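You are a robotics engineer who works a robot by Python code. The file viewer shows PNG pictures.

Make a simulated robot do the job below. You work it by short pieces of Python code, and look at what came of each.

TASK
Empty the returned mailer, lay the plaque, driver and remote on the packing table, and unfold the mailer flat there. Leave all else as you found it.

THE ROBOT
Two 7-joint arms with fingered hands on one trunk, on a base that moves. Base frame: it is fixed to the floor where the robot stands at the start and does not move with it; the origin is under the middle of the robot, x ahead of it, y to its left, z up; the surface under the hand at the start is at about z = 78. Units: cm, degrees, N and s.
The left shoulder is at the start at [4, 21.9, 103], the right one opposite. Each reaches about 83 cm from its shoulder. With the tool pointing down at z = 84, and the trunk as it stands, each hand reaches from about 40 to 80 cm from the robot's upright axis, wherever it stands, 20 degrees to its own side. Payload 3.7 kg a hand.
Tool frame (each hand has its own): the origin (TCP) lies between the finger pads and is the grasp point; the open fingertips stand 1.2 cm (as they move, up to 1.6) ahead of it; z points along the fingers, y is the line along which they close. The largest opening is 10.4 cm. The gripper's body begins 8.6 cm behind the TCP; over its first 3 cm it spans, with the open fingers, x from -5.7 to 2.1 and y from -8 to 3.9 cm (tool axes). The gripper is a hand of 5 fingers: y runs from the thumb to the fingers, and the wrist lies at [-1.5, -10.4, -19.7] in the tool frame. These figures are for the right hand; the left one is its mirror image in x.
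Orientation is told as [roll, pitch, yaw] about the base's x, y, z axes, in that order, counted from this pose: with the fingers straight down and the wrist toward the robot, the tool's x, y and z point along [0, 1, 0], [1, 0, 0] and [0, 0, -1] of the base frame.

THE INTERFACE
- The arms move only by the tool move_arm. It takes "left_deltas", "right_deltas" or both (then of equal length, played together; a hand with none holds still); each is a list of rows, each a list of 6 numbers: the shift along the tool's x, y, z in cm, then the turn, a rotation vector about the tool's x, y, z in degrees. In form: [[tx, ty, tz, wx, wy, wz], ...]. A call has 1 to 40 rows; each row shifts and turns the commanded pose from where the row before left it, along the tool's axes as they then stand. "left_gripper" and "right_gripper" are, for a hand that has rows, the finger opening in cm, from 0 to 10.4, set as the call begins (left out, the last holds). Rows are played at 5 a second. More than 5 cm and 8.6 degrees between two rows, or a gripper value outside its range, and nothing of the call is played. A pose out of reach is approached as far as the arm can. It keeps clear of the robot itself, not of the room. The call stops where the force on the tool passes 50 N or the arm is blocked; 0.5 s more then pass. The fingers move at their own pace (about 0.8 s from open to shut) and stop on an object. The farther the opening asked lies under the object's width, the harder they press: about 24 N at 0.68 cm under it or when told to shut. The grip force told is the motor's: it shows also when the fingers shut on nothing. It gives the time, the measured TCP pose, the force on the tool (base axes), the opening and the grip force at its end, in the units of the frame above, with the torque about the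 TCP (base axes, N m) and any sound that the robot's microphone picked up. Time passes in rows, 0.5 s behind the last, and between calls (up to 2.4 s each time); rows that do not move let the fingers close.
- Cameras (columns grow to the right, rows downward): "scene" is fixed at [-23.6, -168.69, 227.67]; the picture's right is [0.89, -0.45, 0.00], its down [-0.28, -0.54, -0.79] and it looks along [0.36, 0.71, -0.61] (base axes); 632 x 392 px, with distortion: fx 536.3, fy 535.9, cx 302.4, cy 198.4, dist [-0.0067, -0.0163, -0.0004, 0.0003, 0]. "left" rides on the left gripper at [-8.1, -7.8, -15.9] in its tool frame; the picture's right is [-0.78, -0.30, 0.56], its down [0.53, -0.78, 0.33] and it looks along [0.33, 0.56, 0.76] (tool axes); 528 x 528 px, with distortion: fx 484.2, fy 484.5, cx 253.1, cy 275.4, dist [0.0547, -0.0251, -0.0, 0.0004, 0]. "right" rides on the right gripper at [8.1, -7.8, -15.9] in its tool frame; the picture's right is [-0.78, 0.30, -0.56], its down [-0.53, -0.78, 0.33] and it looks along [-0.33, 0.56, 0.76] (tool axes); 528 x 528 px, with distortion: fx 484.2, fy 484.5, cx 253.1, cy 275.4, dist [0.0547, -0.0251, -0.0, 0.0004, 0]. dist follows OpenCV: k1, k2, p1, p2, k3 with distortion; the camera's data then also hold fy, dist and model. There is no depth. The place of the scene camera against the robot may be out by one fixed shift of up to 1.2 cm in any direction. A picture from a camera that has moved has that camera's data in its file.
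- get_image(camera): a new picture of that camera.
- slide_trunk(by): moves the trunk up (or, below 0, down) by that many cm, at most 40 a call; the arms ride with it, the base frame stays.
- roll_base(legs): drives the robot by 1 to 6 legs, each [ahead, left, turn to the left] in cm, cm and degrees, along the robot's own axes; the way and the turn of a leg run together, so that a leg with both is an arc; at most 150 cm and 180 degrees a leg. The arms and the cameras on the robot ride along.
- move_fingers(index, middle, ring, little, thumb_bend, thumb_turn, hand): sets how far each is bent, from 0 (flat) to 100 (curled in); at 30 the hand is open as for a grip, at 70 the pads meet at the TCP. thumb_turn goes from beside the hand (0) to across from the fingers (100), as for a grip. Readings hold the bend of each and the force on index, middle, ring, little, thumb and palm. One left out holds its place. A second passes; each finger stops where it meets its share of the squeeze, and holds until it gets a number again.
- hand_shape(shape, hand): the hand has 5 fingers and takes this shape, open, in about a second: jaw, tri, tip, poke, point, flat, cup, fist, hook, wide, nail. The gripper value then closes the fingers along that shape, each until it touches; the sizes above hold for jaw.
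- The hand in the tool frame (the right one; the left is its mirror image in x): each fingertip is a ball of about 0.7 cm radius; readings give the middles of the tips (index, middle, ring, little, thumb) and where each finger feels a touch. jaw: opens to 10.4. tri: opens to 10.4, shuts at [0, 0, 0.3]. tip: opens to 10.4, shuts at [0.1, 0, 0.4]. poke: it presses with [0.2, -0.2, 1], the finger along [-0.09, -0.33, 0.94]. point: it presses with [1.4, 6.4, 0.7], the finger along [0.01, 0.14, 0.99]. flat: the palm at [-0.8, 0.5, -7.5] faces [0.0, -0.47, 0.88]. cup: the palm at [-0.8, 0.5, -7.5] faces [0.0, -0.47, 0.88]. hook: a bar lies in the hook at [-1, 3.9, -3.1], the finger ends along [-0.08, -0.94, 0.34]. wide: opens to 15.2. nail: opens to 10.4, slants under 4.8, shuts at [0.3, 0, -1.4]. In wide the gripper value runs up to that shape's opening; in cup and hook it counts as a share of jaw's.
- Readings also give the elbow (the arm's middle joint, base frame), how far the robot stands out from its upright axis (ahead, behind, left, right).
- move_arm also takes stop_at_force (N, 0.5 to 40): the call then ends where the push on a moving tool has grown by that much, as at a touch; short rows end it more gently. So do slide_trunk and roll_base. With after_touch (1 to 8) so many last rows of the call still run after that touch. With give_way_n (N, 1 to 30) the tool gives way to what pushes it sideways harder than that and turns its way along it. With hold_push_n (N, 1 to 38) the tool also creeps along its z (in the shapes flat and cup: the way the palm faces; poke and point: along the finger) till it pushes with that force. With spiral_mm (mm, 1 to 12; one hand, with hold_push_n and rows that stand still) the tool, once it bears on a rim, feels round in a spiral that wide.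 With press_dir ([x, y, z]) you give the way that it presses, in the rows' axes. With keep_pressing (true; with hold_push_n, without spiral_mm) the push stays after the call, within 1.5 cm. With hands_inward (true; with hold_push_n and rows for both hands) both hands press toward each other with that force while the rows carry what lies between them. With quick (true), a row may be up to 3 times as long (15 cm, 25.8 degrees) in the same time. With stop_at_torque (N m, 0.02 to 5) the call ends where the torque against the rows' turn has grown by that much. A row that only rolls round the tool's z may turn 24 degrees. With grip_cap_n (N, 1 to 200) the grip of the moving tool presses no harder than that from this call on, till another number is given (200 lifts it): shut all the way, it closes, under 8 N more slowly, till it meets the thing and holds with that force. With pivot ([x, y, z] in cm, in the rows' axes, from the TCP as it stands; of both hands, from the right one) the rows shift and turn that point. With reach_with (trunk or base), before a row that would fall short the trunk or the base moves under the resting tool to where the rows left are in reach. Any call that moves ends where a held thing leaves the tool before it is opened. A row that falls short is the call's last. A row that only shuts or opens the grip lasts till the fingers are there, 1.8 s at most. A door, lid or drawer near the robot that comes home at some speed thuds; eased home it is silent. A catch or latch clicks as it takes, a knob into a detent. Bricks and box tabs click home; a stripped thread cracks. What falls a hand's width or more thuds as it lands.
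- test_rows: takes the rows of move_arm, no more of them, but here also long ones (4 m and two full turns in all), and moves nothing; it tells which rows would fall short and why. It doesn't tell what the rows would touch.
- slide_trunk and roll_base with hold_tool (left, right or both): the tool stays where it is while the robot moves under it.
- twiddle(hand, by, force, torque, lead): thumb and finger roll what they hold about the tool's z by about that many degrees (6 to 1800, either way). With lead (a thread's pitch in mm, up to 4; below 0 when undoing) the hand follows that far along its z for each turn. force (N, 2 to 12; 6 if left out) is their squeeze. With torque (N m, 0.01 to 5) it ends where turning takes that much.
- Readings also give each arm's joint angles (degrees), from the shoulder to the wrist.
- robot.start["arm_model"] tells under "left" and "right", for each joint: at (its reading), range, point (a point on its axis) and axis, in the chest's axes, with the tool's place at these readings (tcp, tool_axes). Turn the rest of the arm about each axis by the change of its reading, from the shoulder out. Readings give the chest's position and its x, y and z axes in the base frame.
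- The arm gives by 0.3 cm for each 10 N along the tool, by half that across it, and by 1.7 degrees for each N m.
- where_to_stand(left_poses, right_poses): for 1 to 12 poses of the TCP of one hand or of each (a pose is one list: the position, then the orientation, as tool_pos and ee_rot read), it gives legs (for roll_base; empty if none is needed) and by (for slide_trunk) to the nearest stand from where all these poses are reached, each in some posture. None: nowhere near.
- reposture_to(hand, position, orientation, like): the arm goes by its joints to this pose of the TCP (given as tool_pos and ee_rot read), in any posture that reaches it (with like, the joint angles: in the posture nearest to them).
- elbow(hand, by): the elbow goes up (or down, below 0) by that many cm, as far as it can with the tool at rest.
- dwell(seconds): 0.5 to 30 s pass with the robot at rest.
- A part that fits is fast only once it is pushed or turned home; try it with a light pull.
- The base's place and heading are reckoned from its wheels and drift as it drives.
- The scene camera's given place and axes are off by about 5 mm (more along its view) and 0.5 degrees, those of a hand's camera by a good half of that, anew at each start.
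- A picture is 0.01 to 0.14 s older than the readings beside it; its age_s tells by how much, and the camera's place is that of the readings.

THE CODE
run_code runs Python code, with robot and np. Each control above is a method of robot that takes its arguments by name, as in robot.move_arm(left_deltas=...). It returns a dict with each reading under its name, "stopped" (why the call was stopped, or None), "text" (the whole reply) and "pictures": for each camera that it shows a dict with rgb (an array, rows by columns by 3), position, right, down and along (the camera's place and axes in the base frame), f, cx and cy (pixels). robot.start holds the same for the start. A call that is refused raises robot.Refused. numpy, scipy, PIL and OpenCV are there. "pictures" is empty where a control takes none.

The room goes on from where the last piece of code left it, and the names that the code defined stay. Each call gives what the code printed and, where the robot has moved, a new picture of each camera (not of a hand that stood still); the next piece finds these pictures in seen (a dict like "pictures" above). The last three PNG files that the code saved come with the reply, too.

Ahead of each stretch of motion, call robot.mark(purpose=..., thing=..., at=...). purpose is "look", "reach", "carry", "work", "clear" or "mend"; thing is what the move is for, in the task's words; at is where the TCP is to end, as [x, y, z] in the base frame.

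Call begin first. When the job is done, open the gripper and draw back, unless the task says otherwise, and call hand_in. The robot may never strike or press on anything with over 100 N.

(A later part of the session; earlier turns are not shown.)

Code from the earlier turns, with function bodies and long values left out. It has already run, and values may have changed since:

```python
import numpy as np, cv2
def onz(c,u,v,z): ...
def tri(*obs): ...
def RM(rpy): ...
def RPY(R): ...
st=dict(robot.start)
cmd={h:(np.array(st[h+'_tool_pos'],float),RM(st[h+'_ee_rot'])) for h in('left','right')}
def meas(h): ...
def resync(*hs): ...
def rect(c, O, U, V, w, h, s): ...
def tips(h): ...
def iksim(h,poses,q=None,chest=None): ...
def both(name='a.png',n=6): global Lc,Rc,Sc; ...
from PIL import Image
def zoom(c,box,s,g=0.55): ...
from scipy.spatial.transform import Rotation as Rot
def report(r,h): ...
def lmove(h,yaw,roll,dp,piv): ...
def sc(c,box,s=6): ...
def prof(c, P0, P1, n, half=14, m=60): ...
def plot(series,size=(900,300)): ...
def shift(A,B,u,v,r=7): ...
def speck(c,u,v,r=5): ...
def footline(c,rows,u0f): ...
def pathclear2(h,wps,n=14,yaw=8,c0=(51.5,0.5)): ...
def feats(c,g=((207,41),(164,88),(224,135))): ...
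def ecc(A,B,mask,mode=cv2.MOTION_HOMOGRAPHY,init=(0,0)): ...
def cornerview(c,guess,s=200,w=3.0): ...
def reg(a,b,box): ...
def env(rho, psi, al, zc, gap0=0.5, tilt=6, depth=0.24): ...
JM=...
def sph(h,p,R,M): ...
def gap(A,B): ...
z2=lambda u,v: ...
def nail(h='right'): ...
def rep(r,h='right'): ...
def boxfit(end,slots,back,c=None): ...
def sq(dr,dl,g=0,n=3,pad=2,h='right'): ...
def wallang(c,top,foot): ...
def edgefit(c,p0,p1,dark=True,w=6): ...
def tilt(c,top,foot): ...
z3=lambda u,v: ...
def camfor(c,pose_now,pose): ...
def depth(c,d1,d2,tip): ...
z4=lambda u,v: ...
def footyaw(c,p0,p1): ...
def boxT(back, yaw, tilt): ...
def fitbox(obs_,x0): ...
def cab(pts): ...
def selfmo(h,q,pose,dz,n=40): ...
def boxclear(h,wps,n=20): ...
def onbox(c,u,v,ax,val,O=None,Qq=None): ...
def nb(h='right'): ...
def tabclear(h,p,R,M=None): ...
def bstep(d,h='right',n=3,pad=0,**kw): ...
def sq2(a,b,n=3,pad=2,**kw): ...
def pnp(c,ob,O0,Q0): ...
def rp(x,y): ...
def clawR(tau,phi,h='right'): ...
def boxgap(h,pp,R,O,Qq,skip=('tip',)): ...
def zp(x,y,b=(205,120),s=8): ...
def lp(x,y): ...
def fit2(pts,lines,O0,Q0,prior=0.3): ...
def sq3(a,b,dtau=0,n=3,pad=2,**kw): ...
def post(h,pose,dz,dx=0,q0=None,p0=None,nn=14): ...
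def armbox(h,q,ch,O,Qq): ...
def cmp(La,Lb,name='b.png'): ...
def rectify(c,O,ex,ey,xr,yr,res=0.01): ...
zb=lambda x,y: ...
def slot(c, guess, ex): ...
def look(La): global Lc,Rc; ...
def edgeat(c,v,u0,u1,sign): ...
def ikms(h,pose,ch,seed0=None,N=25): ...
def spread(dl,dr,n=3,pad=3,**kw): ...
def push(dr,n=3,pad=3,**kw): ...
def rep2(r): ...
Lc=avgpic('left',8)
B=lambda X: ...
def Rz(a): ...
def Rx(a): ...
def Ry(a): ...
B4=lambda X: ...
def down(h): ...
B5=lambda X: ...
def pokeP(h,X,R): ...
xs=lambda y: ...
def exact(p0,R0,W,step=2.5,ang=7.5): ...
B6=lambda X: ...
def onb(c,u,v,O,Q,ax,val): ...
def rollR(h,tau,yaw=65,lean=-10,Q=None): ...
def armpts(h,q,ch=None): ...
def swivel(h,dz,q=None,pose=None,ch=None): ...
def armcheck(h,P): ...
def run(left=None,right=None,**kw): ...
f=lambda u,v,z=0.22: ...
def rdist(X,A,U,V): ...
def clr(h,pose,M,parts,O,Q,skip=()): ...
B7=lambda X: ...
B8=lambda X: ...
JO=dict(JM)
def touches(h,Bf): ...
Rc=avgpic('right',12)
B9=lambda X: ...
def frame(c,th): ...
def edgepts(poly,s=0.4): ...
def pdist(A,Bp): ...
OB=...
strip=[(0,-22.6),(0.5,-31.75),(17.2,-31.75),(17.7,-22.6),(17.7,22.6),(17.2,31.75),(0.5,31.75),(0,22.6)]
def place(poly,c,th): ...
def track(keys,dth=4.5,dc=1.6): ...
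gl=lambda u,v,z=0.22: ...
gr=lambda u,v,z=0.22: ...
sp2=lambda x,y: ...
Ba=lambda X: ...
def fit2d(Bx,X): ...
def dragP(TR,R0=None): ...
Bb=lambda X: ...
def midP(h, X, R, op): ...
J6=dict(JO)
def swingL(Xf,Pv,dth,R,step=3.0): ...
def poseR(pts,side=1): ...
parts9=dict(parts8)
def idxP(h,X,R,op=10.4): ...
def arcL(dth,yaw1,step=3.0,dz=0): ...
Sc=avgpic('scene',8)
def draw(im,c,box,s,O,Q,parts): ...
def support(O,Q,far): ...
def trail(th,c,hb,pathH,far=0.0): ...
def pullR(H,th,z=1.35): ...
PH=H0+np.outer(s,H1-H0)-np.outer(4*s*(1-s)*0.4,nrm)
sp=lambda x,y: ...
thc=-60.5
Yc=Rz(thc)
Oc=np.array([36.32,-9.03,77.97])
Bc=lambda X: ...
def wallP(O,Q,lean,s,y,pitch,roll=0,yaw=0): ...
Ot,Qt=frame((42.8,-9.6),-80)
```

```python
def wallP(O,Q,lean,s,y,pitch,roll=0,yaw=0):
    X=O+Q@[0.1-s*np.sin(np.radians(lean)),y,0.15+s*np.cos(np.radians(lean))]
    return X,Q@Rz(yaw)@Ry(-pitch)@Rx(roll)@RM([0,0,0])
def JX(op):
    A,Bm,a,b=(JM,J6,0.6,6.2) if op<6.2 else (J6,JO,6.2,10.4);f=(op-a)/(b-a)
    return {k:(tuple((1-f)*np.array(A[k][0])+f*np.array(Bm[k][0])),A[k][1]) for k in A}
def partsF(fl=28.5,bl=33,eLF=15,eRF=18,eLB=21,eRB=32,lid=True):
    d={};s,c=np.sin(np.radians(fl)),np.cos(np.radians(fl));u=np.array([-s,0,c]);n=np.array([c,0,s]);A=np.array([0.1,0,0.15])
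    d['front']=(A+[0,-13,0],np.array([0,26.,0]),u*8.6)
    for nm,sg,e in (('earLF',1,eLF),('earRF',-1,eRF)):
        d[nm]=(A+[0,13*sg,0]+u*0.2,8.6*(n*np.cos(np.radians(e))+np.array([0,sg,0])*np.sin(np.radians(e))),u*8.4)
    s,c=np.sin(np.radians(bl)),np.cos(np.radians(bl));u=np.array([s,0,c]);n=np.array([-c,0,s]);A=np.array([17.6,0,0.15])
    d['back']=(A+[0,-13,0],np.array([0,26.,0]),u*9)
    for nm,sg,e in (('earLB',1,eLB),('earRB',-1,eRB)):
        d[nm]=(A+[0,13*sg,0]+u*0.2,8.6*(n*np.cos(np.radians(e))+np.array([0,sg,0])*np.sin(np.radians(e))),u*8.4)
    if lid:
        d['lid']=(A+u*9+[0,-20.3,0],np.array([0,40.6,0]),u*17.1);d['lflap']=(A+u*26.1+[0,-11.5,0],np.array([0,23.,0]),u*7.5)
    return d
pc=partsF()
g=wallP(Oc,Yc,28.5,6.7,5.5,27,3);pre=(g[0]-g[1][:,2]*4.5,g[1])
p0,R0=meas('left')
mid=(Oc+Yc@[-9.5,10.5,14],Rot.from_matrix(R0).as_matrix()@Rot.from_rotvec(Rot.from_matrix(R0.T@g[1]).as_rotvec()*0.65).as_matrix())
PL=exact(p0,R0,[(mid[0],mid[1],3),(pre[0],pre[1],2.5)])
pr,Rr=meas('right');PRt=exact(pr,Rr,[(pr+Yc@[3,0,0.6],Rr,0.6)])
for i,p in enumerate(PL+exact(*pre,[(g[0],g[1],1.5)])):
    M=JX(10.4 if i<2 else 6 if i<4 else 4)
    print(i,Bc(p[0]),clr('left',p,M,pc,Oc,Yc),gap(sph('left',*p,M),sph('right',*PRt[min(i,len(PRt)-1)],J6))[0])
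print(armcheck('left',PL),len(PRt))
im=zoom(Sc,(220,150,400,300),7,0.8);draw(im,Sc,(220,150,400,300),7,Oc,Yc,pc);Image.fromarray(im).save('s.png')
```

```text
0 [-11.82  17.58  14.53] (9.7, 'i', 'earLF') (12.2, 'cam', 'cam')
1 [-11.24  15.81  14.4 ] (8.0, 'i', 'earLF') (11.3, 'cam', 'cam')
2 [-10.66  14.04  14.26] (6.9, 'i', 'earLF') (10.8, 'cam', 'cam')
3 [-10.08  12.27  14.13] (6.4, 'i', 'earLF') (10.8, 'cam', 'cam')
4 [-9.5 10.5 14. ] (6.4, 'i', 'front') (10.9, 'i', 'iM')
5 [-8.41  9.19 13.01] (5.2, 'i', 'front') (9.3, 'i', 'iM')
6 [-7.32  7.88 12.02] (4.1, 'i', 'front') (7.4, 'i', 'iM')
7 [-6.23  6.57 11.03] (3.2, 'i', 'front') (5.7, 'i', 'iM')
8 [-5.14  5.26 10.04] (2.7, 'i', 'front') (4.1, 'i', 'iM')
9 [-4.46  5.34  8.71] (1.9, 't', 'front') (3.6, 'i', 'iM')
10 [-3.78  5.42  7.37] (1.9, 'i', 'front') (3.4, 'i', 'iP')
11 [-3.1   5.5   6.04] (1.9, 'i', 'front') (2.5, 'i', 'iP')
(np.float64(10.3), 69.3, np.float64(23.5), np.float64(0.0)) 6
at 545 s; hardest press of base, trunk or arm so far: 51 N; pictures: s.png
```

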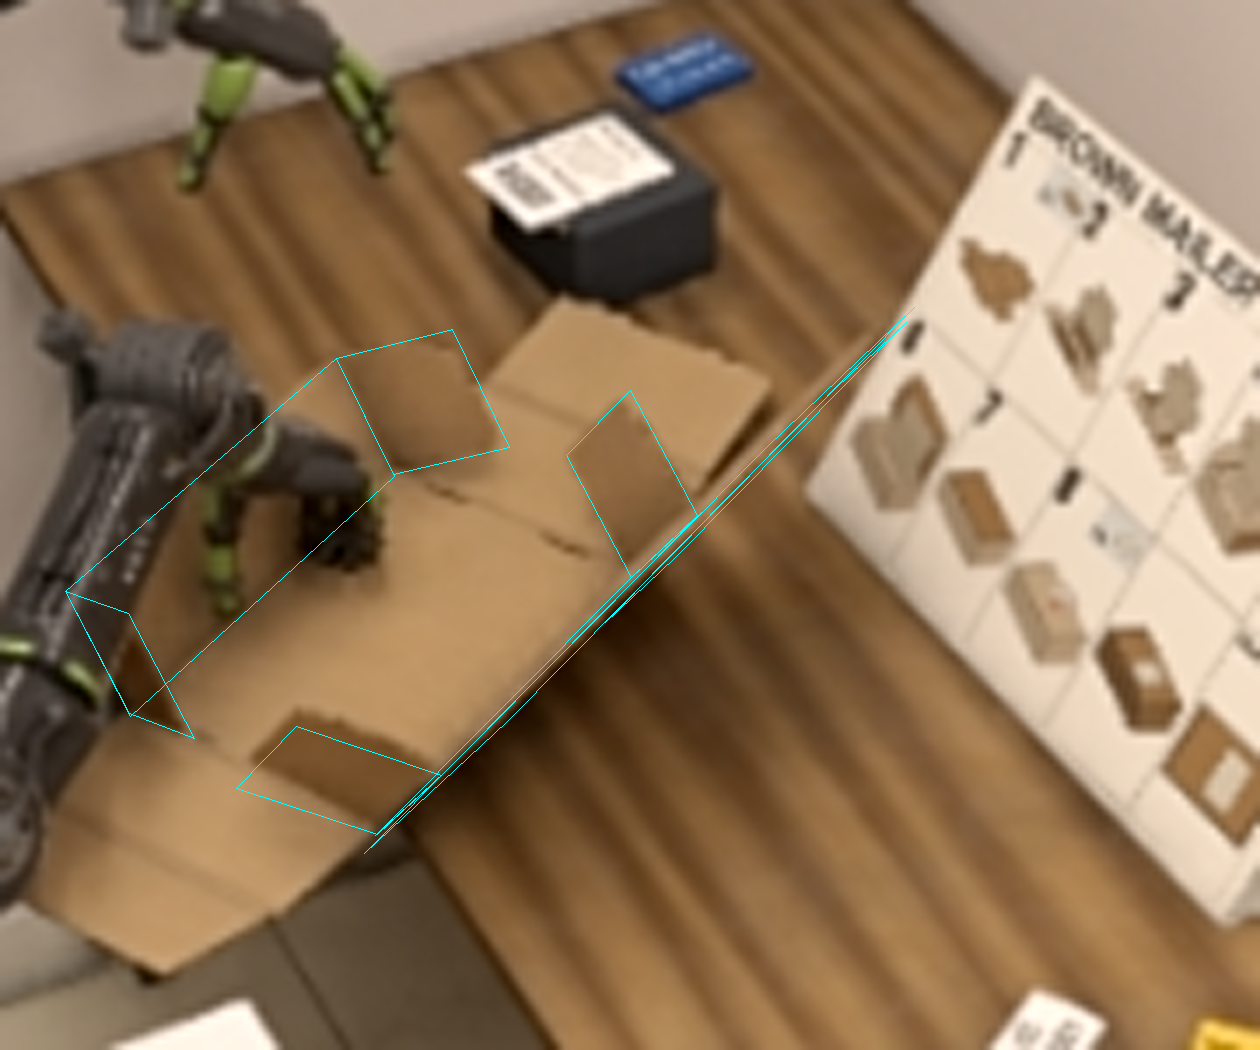

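```python
resync()
g=wallP(Oc,Yc,28.5,6.7,6.0,27,0);pre=(g[0]-g[1][:,2]*4.5,g[1])
p0,R0=meas('left')
mid=(Oc+Yc@[-9.0,10.5,13.5],R0@Rot.from_rotvec(Rot.from_matrix(R0.T@g[1]).as_rotvec()*0.65).as_matrix())
PL=exact(p0,R0,[(mid[0],mid[1],3),(pre[0],pre[1],2.5)])
pr,Rr=meas('right');PRt=exact(pr,Rr,[(pr+Yc@[3,0,0.6],Rr,0.6)])
print([x[1].round().tolist() for x in iksim('left',PL)])
robot.mark(purpose='reach',thing="mailer's front wall",at=g[0].round(1).tolist())
r=run(left=PL,right=PRt,left_gripper=4.0)
both('a.png')
```

```text
[[12.0, 27.0, 99.0], [11.0, 28.0, 98.0], [9.0, 28.0, 97.0], [8.0, 28.0, 96.0], [7.0, 29.0, 95.0], [7.0, 28.0, 94.0], [6.0, 28.0, 94.0], [6.0, 27.0, 93.0]]
left wall/cabinet/table clearance of arm axis, err (np.float64(10.8), 70.4, np.float64(23.0), np.float64(0.0))
right wall/cabinet/table clearance of arm axis, err (np.float64(55.1), 18.6, np.float64(23.2), np.float64(0.0))
t 547.0 stopped None
left pos [39.0, -1.89, 87.87] rot [-0.1, -27.4, -60.6] F [0.5, -0.3, 0.8] T [-0.04, -0.01, -0.01] open 3.9 grip 0.0 ff [0.0, 0.0, 0.0, 0.0, 0.1, 0.1]
   q [29.7, 24.6, -26.7, 92.8, 72.2, -54.7, -39.5] elbow [5.42, 26.66, 92.85]
right pos [37.8, -12.83, 80.45] rot [0.5, 5.3, 23.2] F [-0.4, 0.9, 0.0] T [0.0, 0.0, 0.03] open 6.07 grip 0.1 ff [0.0, 0.0, 0.0, 0.0, 0.1, 0.0]
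   q [36.3, 13.9, -41.0, 90.2, 24.9, -78.5, 18.1] elbow [8.19, -35.89, 93.62]
    left joints allow a turn about the tool's z of: [150.0, -90.0] | right joints allow a turn about the tool's z of: [90.0, -100.0] | hardest press of base, trunk or arm so far: 51 N | stops so far: 3, the hardest at 52 N
at 547 s; hardest press of base, trunk or arm so far: 51 N; pictures: scene, right, left, a.png
```

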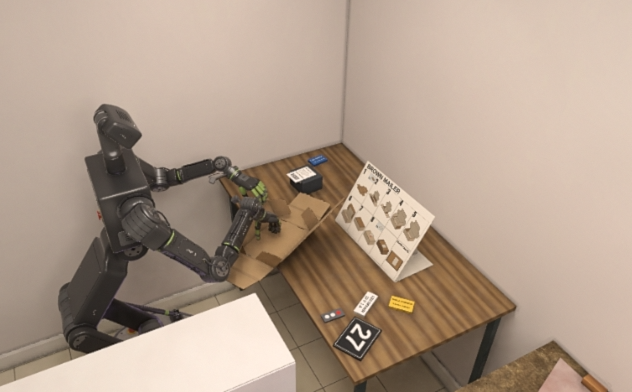

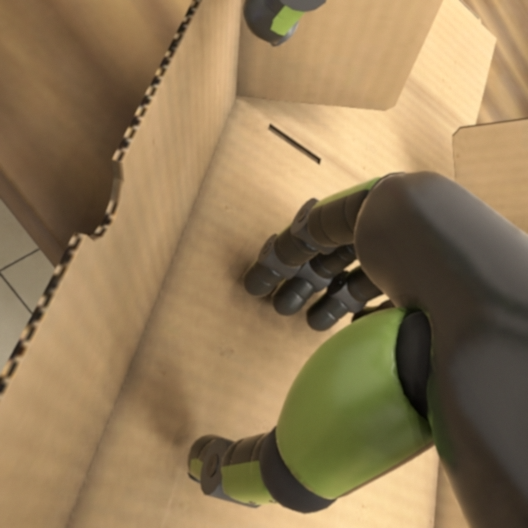

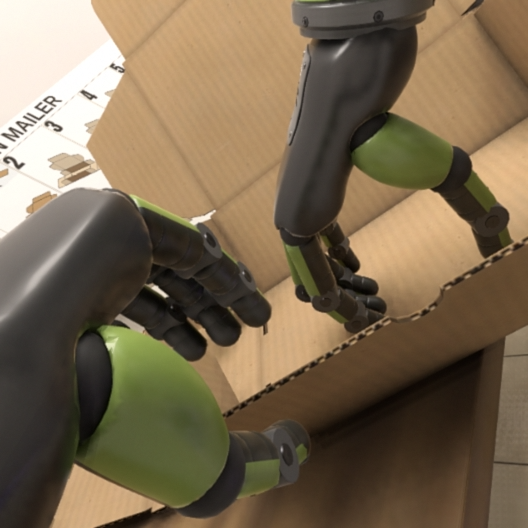

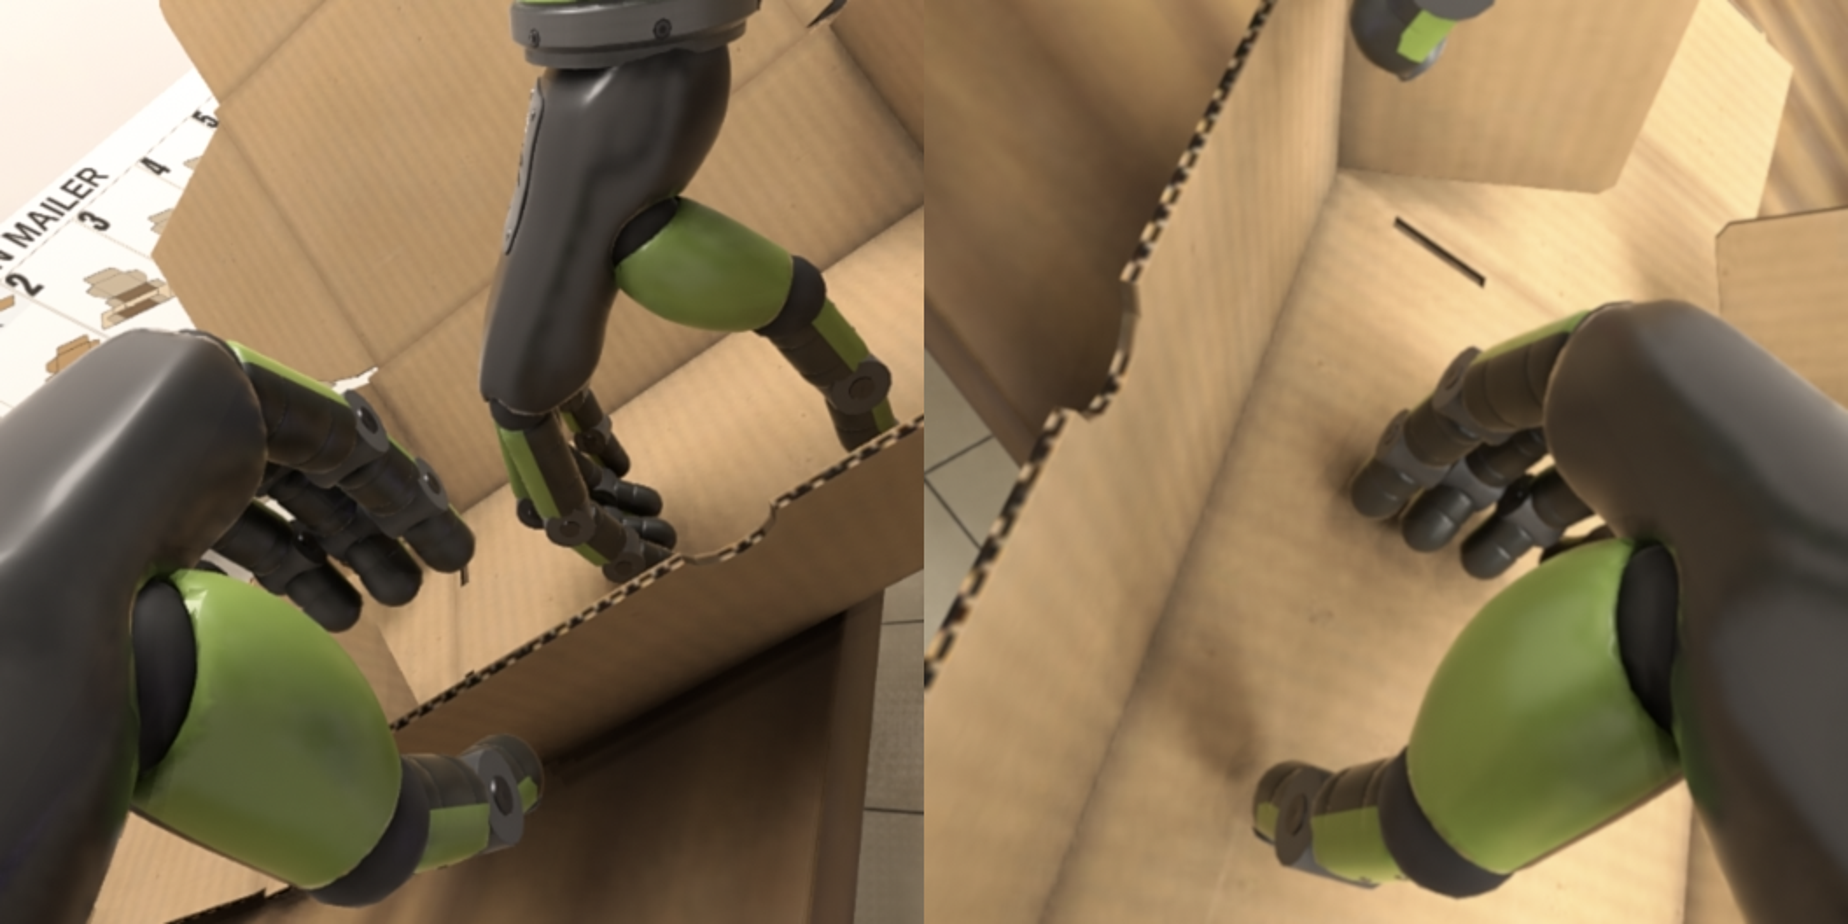

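```python
for a,b in (((685,560),(1128,278)),((775,503),(1060,412))):
    X,e=tri((Lc,*lp(*a)),(Rc,*rp(*b)));print(Bc(X),e)
print([onb(Rc,*rp(*p),Oc,Yc,2,0.22) for p in ((1397,221),(1483,283),(1338,172),(1195,530),(1075,860))])
print([Bc(t) for t in tips('left')])
```

```text
[-4.15  0.93  8.02] [0.25, 0.25]
[-4.13 -1.36  8.05] [0.18, 0.18]
[array([ 2.59, 13.04,  0.22]), array([ 6.13, 12.97,  0.22]), array([ 0.28, 13.3 ,  0.22]), array([0.21, 0.99, 0.22]), array([ 0.43, -6.34,  0.22])]
[array([-2.35,  5.21, 10.81]), array([-2.29,  6.94, 10.79]), array([-2.38,  8.47, 11.16]), array([-2.75, 10.14, 12.31]), array([-7.23,  5.82,  8.38])]
at 547 s; hardest press of base, trunk or arm so far: 51 N; pictures: none, as the robot has not moved
```

```python
r=run(left=exact(*cmd['left'],[(g[0],g[1],1.5)]),stop_at_force=6)
if r and not r['stopped']:
    r=run(left=[cmd['left']],pad=1,left_gripper=0.0,grip_cap_n=18)
    print(touches('left',Bc),[Bc(t) for t in tips('left')])
both('a.png')
```

```text
left wall/cabinet/table clearance of arm axis, err (np.float64(13.2), 68.7, np.float64(19.0), np.float64(0.0))
t 549.3 stopped None
left pos [40.05, -3.79, 83.94] rot [-0.2, -27.2, -60.6] F [-0.5, 0.0, -1.5] T [0.0, -0.01, -0.02] open 3.9 grip 0.1 ff [0.0, 0.0, 0.0, 0.0, 0.1, 0.1]
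   q [29.4, 20.6, -28.6, 85.4, 72.3, -51.0, -45.5] elbow [5.52, 24.47, 92.01]
right pos [37.79, -12.81, 80.44] rot [0.5, 5.4, 23.2] F [-0.1, 0.1, -0.2] T [-0.01, 0.01, 0.02] open 6.07 grip 0.1 ff [0.0, 0.1, 0.1, 0.1, 0.0, 0.1]
   q [36.3, 13.9, -41.0, 90.2, 24.9, -78.5, 18.1] elbow [8.19, -35.89, 93.62]
    left joints allow a turn about the tool's z of: [140.0, -70.0] | hardest press of base, trunk or arm so far: 51 N | stops so far: 3, the hardest at 52 N
left wall/cabinet/table clearance of arm axis, err (np.float64(14.6), 68.7, np.float64(19.0), np.float64(0.0))
t 551.6 stopped None
left pos [39.84, -3.69, 83.95] rot [0.1, -27.2, -60.7] F [-0.4, -1.3, -0.2] T [0.01, -0.05, -0.12] open 0.03 grip 18.7 ff [9.7, 2.0, 2.7, 1.5, 16.1, 0.0]
   q [29.3, 20.6, -28.6, 85.4, 72.3, -51.1, -45.6] elbow [5.52, 24.47, 92.01]
right pos [37.78, -12.82, 80.44] rot [0.5, 5.3, 23.2] F [-0.7, -0.5, 0.2] T [-0.01, 0.0, -0.03] open 6.07 grip 0.1 ff [0.0, 0.1, 0.1, 0.0, 0.1, 0.0]
   q [36.3, 13.9, -41.0, 90.2, 24.9, -78.5, 18.1] elbow [8.19, -35.89, 93.62]
    left_touch: [[-0.59, -0.07, 0.41], [1.05, -0.15, 0.31], [2.73, -0.23, 0.16], [4.26, -0.35, -1.26], [0.03, -0.38, 0.23]] | left joints allow a turn about the tool's z of: [140.0, -70.0] | hardest press of base, trunk or arm so far: 51 N | stops so far: 3, the hardest at 52 N
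[(0, 9.7, [-2.79, 5.1, 5.58]), (1, 2.0, [-2.9, 6.74, 5.64]), (2, 2.7, [-3.04, 8.42, 5.74]), (3, 1.5, [-3.79, 9.95, 6.95]), (4, 16.1, [-3.15, 5.72, 5.6])] [array([-2.37,  5.07,  5.72]), array([-2.46,  6.79,  5.96]), array([-2.62,  8.35,  6.15]), array([-3.3 , 10.03,  7.16]), array([-3.58,  5.75,  5.27])]
at 552 s; hardest press of base, trunk or arm so far: 51 N; pictures: scene, left, a.png
```

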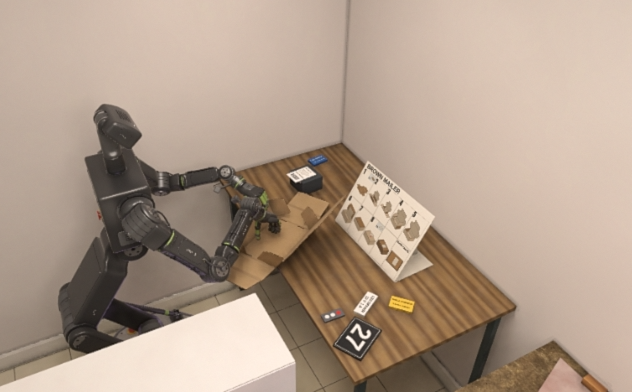

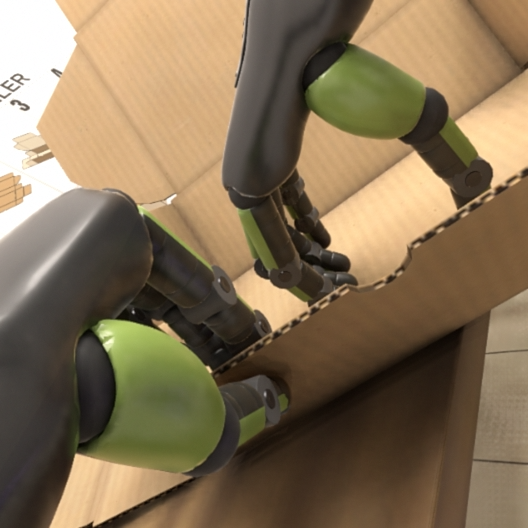

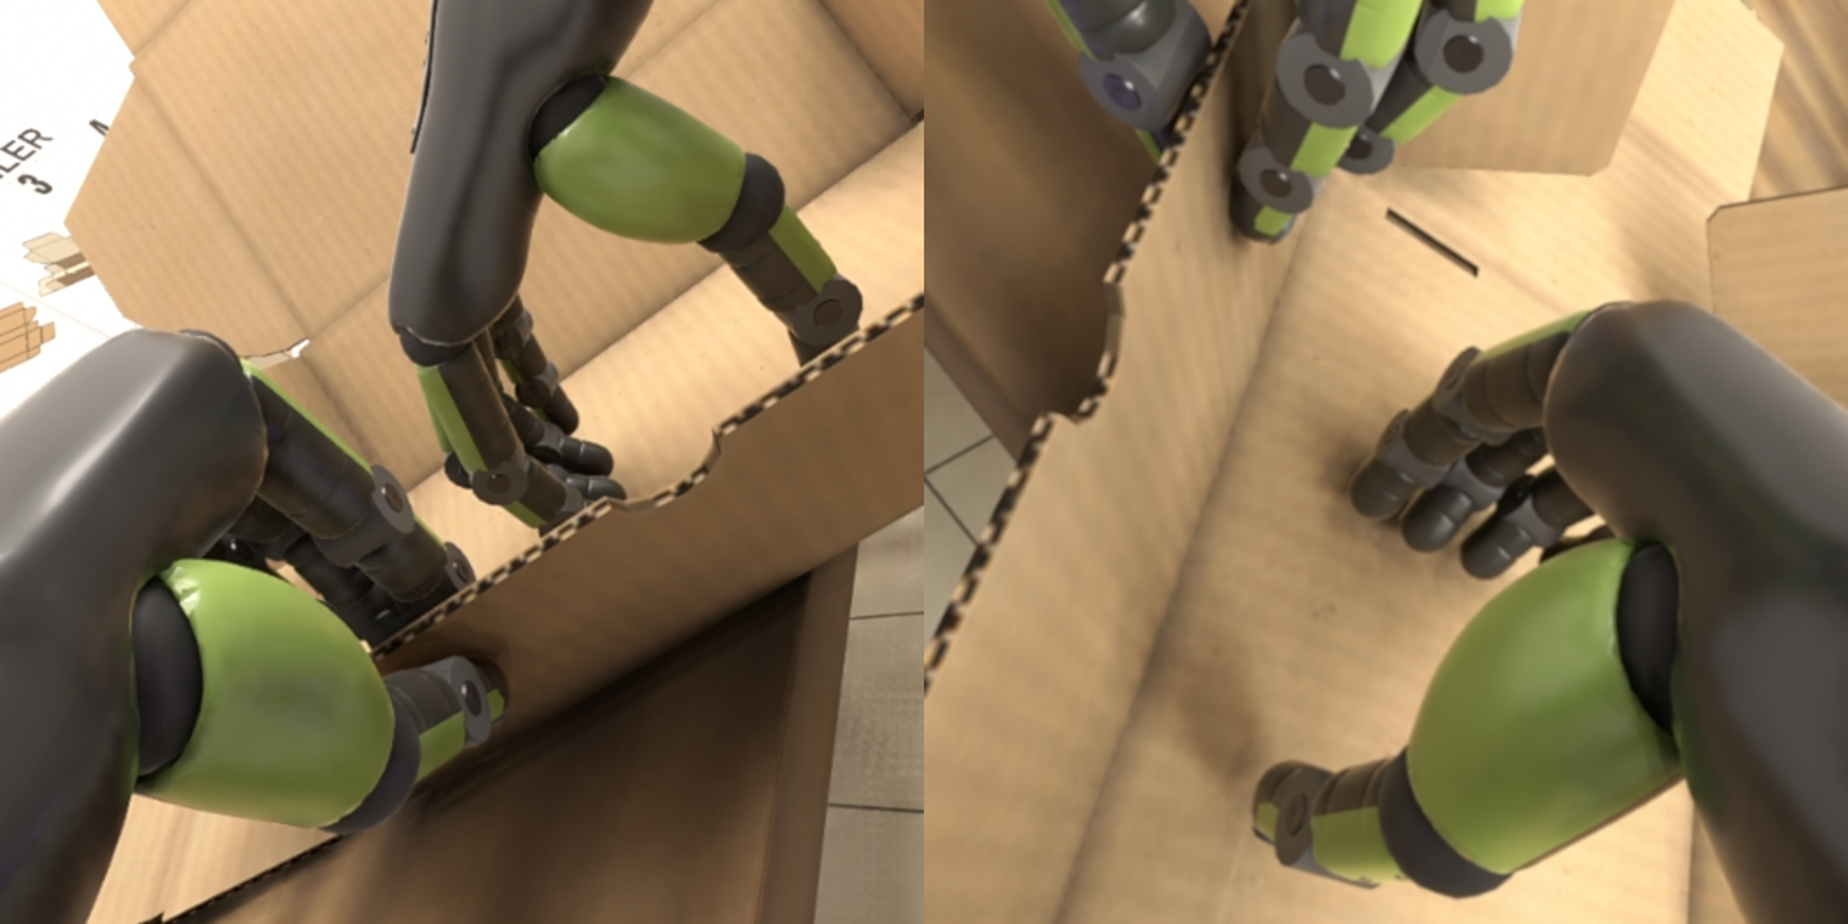

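```python
gl=(Yc.T@(cmd['left'][0]-Oc),Yc.T@cmd['left'][1])   # grip in the blank's frame
def holdP(O2,th): Q=Rz(th);return (np.r_[O2,77.97]+Q@gl[0],Q@gl[1])
W=[((36.0,-9.25),-62.0),((35.85,-9.3),-63.7),((35.85,-9.15),-65.4),((36.1,-8.75),-67),((36.5,-8.2),-68.5)]
P=[holdP(*w) for w in W]
robot.mark(purpose='work',thing='mailer: turn it so that it can lie flat',at=P[-1][0].round(1).tolist())
r=run(left=P,stop_at_force=8)
both('a.png')
Image.fromarray(zoom(Sc,(220,150,400,300),7,0.8)).save('s.png')
```

```text
left wall/cabinet/table clearance of arm axis, err (np.float64(14.7), 68.6, np.float64(18.8), np.float64(0.001))
t 553.1 stopped None
left pos [40.74, -3.45, 83.96] rot [-0.3, -27.3, -68.3] F [-0.8, -1.5, 0.7] T [0.01, 0.01, 0.02] open 0.03 grip 17.8 ff [11.8, 2.2, 2.0, 0.1, 15.3, 0.0]
   q [34.3, 19.4, -28.4, 76.7, 81.7, -57.5, -57.5] elbow [7.94, 23.85, 93.66]
right pos [37.77, -12.82, 80.45] rot [0.5, 5.3, 23.2] F [0.4, 0.8, 0.1] T [0.02, 0.0, -0.06] open 6.07 grip 0.1 ff [0.0, 0.0, 0.0, 0.1, 0.0, 0.0]
   q [36.3, 13.9, -41.0, 90.2, 24.9, -78.5, 18.1] elbow [8.19, -35.89, 93.62]
    left_touch: [[-0.71, 0.08, 0.4], [1.03, -0.17, 0.27], [2.57, -0.32, -0.01], -, [-0.12, -0.31, 0.3]] | left joints allow a turn about the tool's z of: [120.0, -100.0] | hardest press of base, trunk or arm so far: 51 N | stops so far: 3, the hardest at 52 N
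at 553 s; hardest press of base, trunk or arm so far: 51 N; pictures: scene, left, a.png, s.png
```

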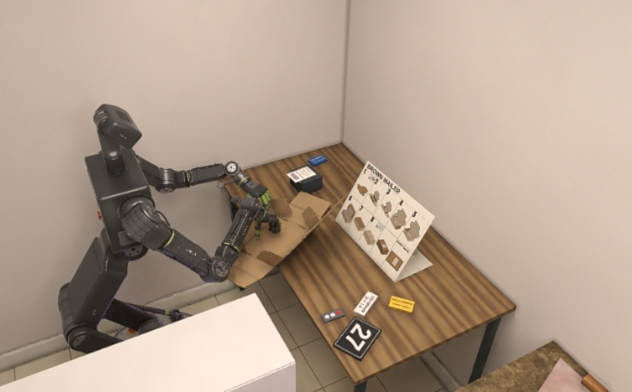

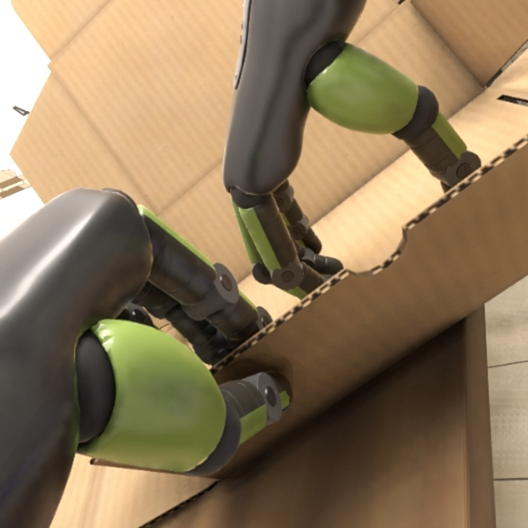

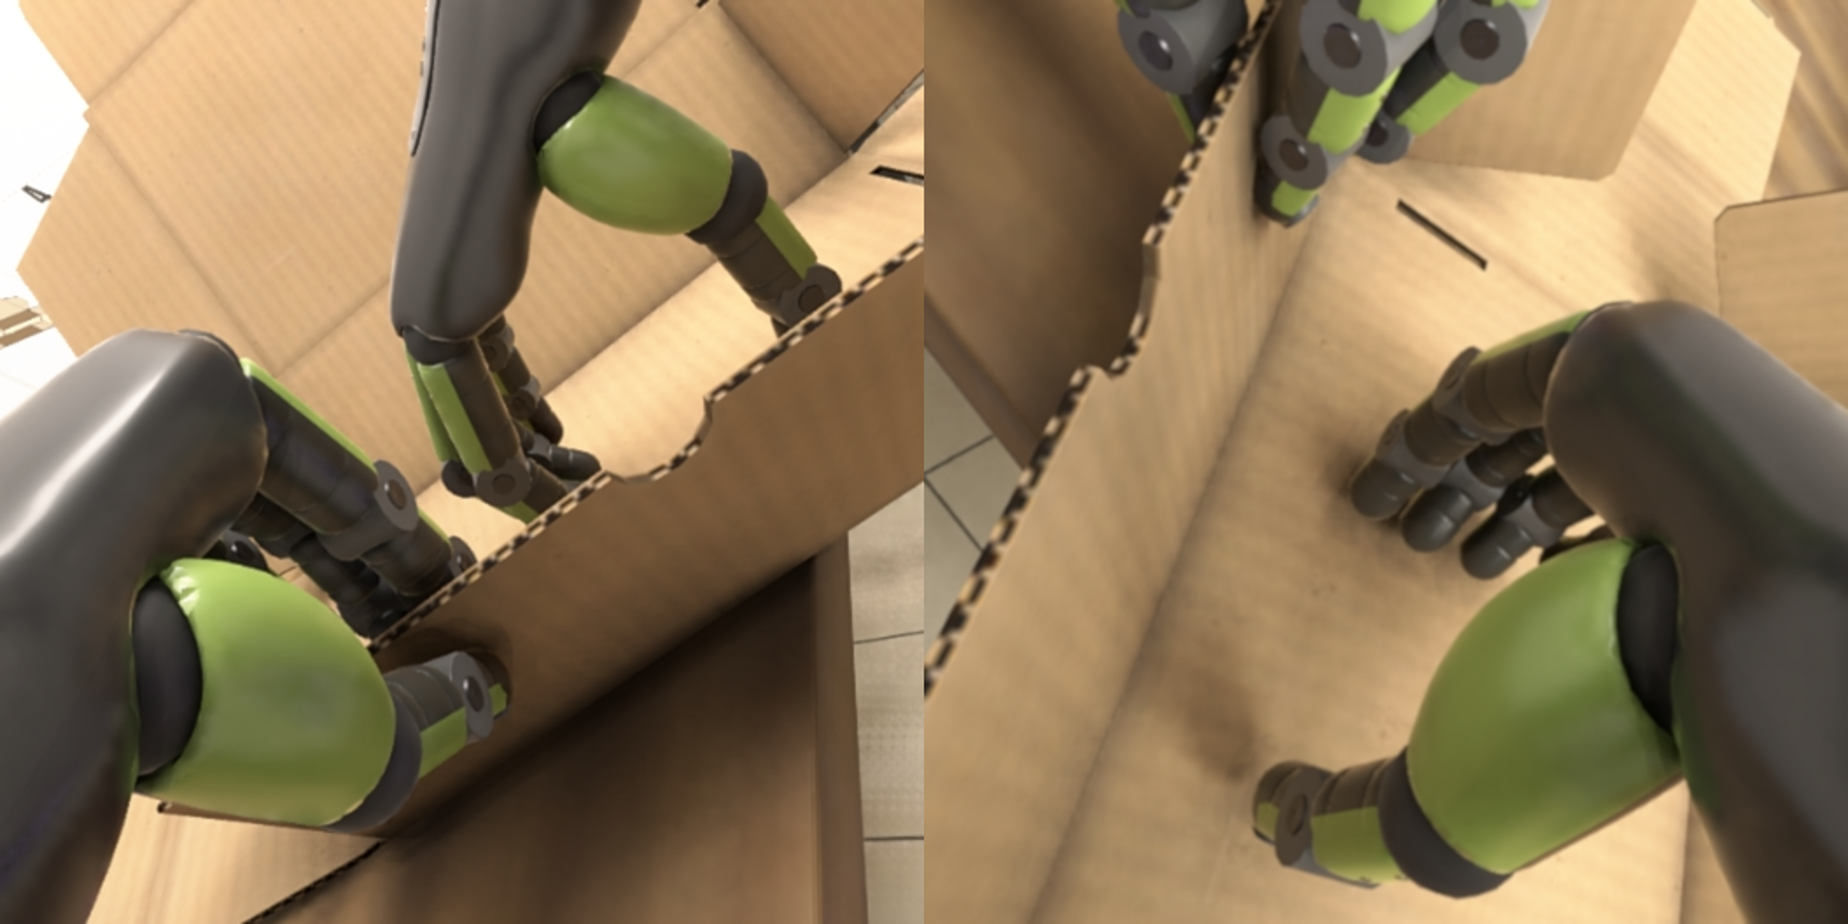

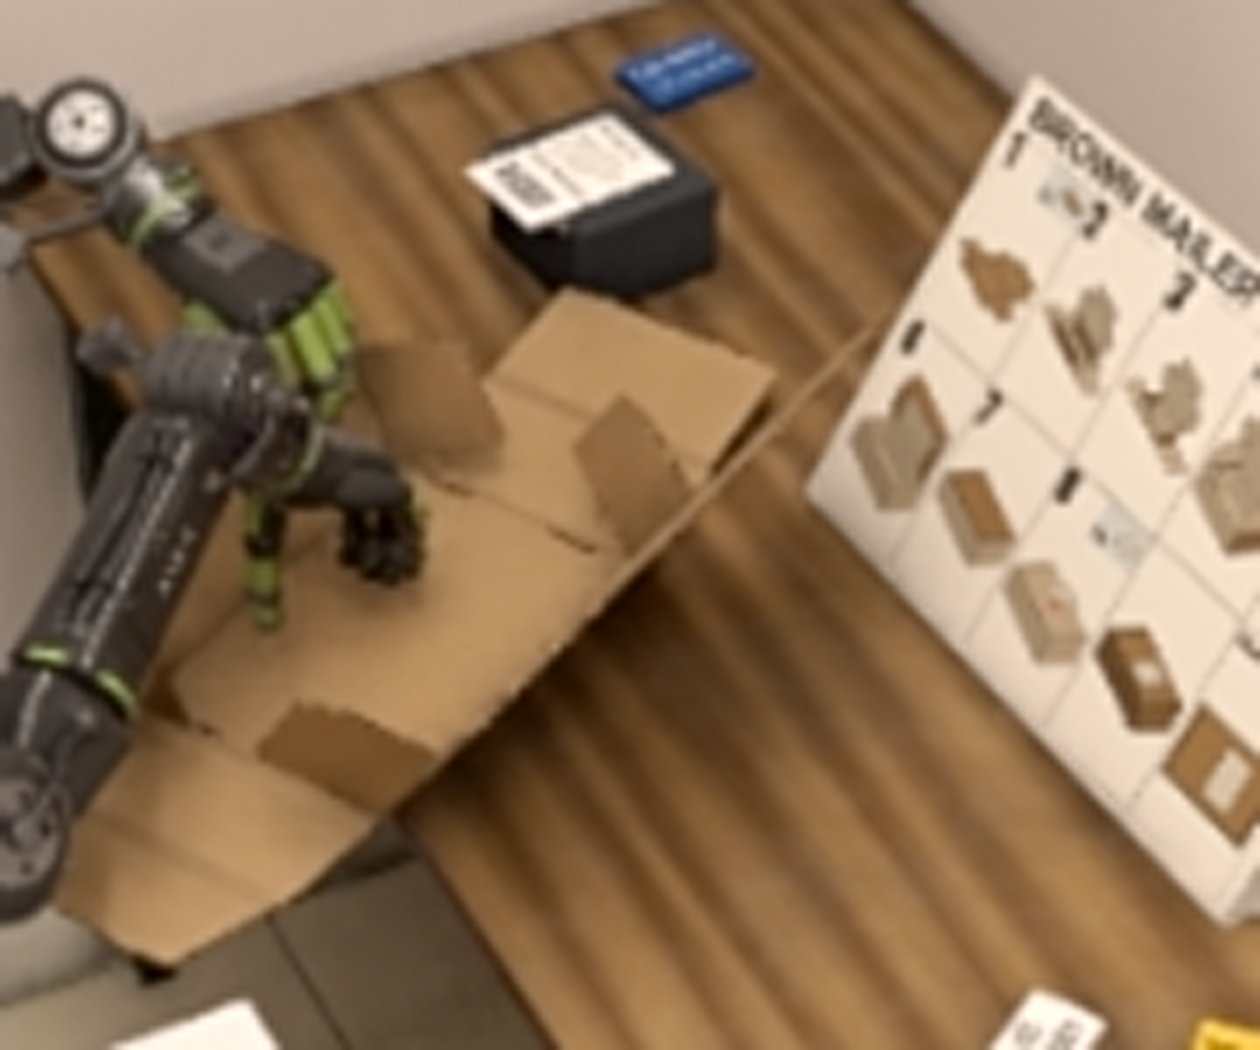

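```python
for a,b in (((607,472),(1150,240)),((706,400),(1087,368))):
    X,e=tri((Lc,*lp(*a)),(Rc,*rp(*b)));print(Bc(X),e)
print([onb(Rc,*rp(*p),Oc,Yc,2,0.22) for p in ((1400,203),(1486,265),(1190,530),(1060,860))])
print('flap back corner',[onb(Rc,*rp(1800,53),Oc,Yc,2,z) for z in (1,2,3)])
sp7=lambda x,y:(220+(x+0.5)/7-0.5,150+(y+0.5)/7-0.5)
print(tri((Rc,*rp(1800,53)),(Sc,*sp7(778,376))))
print([onz(Sc,*sp7(565,287),z).round(2) for z in (79.5,80.5,81)])
r=robot.dwell(seconds=0.5) if False else None
Image.fromarray(np.hstack([zoom(Sc,(280,170,340,220),14,0.6)])).save('s.png')
```

```text
[-4.13  1.62  8.19] [0.19, 0.19]
[-4.09 -0.61  8.09] [0.13, 0.13]
[array([ 2.48, 13.73,  0.22]), array([ 6.05, 13.69,  0.22]), array([0.08, 0.92, 0.22]), array([ 0.13, -6.43,  0.22])]
flap back corner [array([19.79, 37.01,  1.  ]), array([18.44, 34.64,  2.  ]), array([17.1 , 32.28,  3.  ])]
(array([72.02, -8.04, 81.23]), [0.05, 0.05])
[array([65.24,  8.43, 79.5 ]), array([64.64,  7.23, 80.5 ]), array([64.34,  6.63, 81.  ])]
at 553 s; hardest press of base, trunk or arm so far: 51 N; pictures: s.png
```

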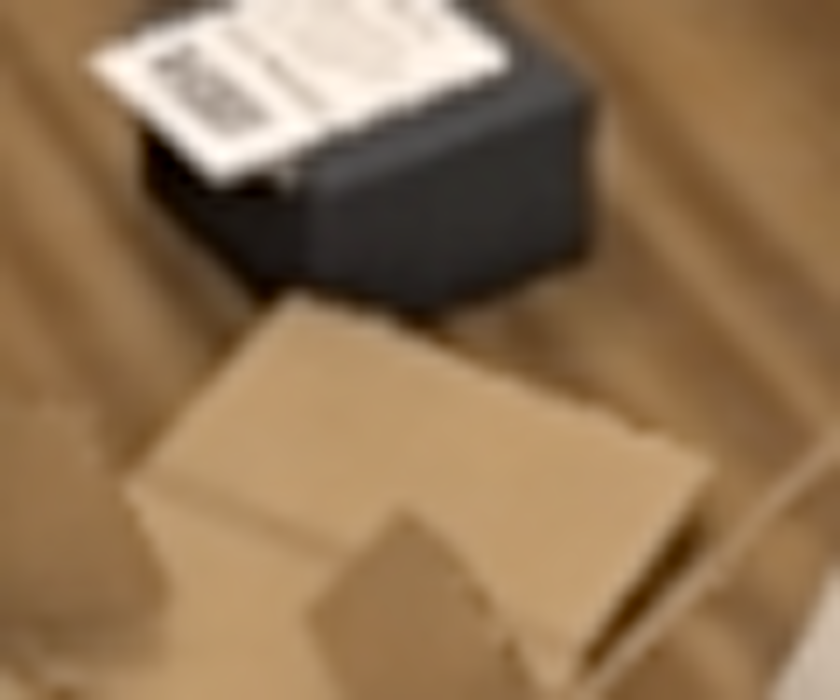

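```python
Oc=Oc+Yc@[-0.1,0.72,0];thc=-60.8;Yc=Rz(thc);print(Oc)
gl=(Yc.T@(cmd['left'][0]-Oc),Yc.T@cmd['left'][1])
tth=np.array(st['right_fingertips'][4]);Rrel=Rz(70)@RM([0.5,4,0])
zt=1.75
# thumb ball touches the wall's inner face: x = 0.25-(z-0.22)*tan29 + 0.75/cos29
xt=0.25-(zt-0.22)*np.tan(np.radians(29))+0.75/np.cos(np.radians(29))
gr=(np.array([xt-0.1,-6.8,zt])-Rrel@tth,Rrel)
def holdR(O2,th): Q=Rz(th);return (np.r_[O2,77.97]+Q@gr[0],Q@gr[1])
print(gl[0],gr[0],[(gr[0]+Rrel@np.array(t)).round(2) for t in st['right_fingertips']])
pc=partsF(fl=29)
print(clr('right',holdR(Oc[:2],thc),J6,pc,Oc,Yc,skip=('t',)),gap(sph('left',*cmd['left'],JM),sph('right',*holdR(Oc[:2],thc),J6)))
W1=[((36.1,-9.1),-61.5),((35.9,-9.2),-63.5),((35.9,-9.1),-65.5),((36.2,-8.7),-67.3),((36.6,-8.1),-69)]
Oe=frame((43.3,-9.6),-80)[0][:2]
W2=[(np.array(W1[-1][0])+(Oe-W1[-1][0])*f,-69-11*f) for f in np.linspace(0,1,10)[1:]]
for O2,th in [(Oc[:2],thc)]+W1+W2:
    c=np.array(O2)+(Rz(th)@[8.85,0,0])[:2];A=place(strip,c,th);print(np.round(O2,1),round(th,1),pdist(A,OB['printer']),pdist(np.array(OB['printer']),A),pdist(A,OB['card']))
PRa=exact(*cmd['right'],[(*holdR(Oc[:2],thc),1.2)])
print(len(PRa),armcheck('right',PRa+[holdR(*w) for w in W1+W2]),armcheck('left',[holdP(*w) for w in W1+W2]),iksim('left',[holdP(*w) for w in W1+W2])[-1])
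```

```text
[36.9  -8.59 77.97]
[-2.8   6.2   6.04] [ 1.5  -3.19  1.84] [array([2.24, 0.45, 1.25]), array([ 3.84, -0.09,  1.17]), array([ 5.5 , -0.63,  1.59]), array([ 6.98, -0.84,  2.7 ]), array([ 0.16, -6.8 ,  1.75])]
(0.7, 'tI', 'front') [(3.6, 'iP', 'iM'), (3.9, 'i', 'iP'), (5.0, 'm', 'iP')]
[36.9 -8.6] -60.8 -0.1 -0.3 4.6
[36.1 -9.1] -61.5 0.7 0.7 4.3
[35.9 -9.2] -63.5 1.2 1.2 3.4
[35.9 -9.1] -65.5 2.0 2.0 2.6
[36.2 -8.7] -67.3 2.6 2.6 1.9
[36.6 -8.1] -69 3.0 3.0 1.5
[37.2 -7.3] -70.2 2.9 2.9 1.4
[37.7 -6.5] -71.4 2.8 2.8 1.4
[38.3 -5.7] -72.7 2.7 2.7 1.4
[38.9 -4.9] -73.9 2.6 2.6 1.4
[39.5 -4.1] -75.1 2.6 2.6 1.4
[40.  -3.3] -76.3 2.5 2.5 1.5
[40.6 -2.5] -77.6 2.4 2.4 1.6
[41.2 -1.7] -78.8 2.4 2.4 1.7
[41.8 -0.9] -80.0 2.3 2.3 1.8
3 (np.float64(42.5), 18.5, np.float64(22.8), np.float64(0.001)) (np.float64(15.4), 70.0, np.float64(18.6), np.float64(0.041)) (array([  66.82,    8.61,  -27.66,    9.1 ,   94.06,  -83.45, -104.53]), array([ 19.04,  18.19, 106.63]), np.float64(0.04071671513789135))
at 553 s; hardest press of base, trunk or arm so far: 51 N; pictures: none, as the robot has not moved
```

```python
lead0=RPY(gl[1])[2];print('hand leads by',lead0)
def holdP(O2,th,lead): Q=Rz(th);return (np.r_[O2,77.97]+Q@gl[0],Q@Rz(lead-lead0)@gl[1])
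W1=[((36.1,-9.1),-61.5),((35.9,-9.15),-63.5),((35.9,-8.95),-65.5),((36.2,-8.4),-67.3),((36.6,-7.65),-69)]
PRa=exact(*cmd['right'],[(*holdR(Oc[:2],thc),1.0)])
PL=[cmd['left']]*len(PRa)+[holdP(*w,l) for w,l in zip(W1,(-7,-5.5,-4,-3,-2))]
PRt=PRa+[holdR(*w) for w in W1]
robot.mark(purpose='work',thing='mailer: turn it so that it can lie flat',at=PL[-1][0].round(1).tolist())
r=run(left=PL,right=PRt,stop_at_force=8)
both('a.png')
Image.fromarray(zoom(Sc,(220,150,400,300),7,0.8)).save('s.png')
```

```text
hand leads by -7.700000000000005
left wall/cabinet/table clearance of arm axis, err (np.float64(15.3), 69.8, np.float64(18.7), np.float64(0.001))
right wall/cabinet/table clearance of arm axis, err (np.float64(51.5), 18.4, np.float64(23.4), np.float64(0.001))
t 556.4 stopped None
left pos [41.34, -3.14, 83.94] rot [0.3, -27.2, -71.2] F [-0.8, 0.3, 0.6] T [0.0, -0.01, -0.08] open 0.03 grip 18.1 ff [10.4, 2.5, 2.4, 1.0, 16.8, 0.1]
   q [36.4, 18.7, -28.2, 72.3, 84.6, -60.3, -62.5] elbow [8.5, 23.47, 94.11]
right pos [34.09, -10.25, 79.67] rot [0.4, 3.6, 1.1] F [0.2, -1.8, 3.6] T [0.0, -0.04, 0.07] open 5.93 grip 0.1 ff [0.2, 2.1, 0.0, 0.0, 1.9, 0.0]
   q [31.2, 9.3, -46.2, 96.9, 5.5, -87.6, 45.5] elbow [6.04, -33.12, 91.53]
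    left_touch: [[-0.35, 0.06, 0.34], [0.95, 0.02, 0.42], [2.76, -0.12, 0.0], [4.27, -0.06, -1.15], [0.14, -0.33, 0.32]] | right_touch: [-, [-0.94, 3.58, 1.16], -, -, [0.17, -4.34, 1.22]] | left joints allow a turn about the tool's z of: [70.0, -110.0] | right joints allow a turn about the tool's z of: [60.0, -140.0] | hardest press of base, trunk or arm so far: 51 N | stops so far: 3, the hardest at 52 N
at 556 s; hardest press of base, trunk or arm so far: 51 N; pictures: scene, right, left, a.png, s.png
```

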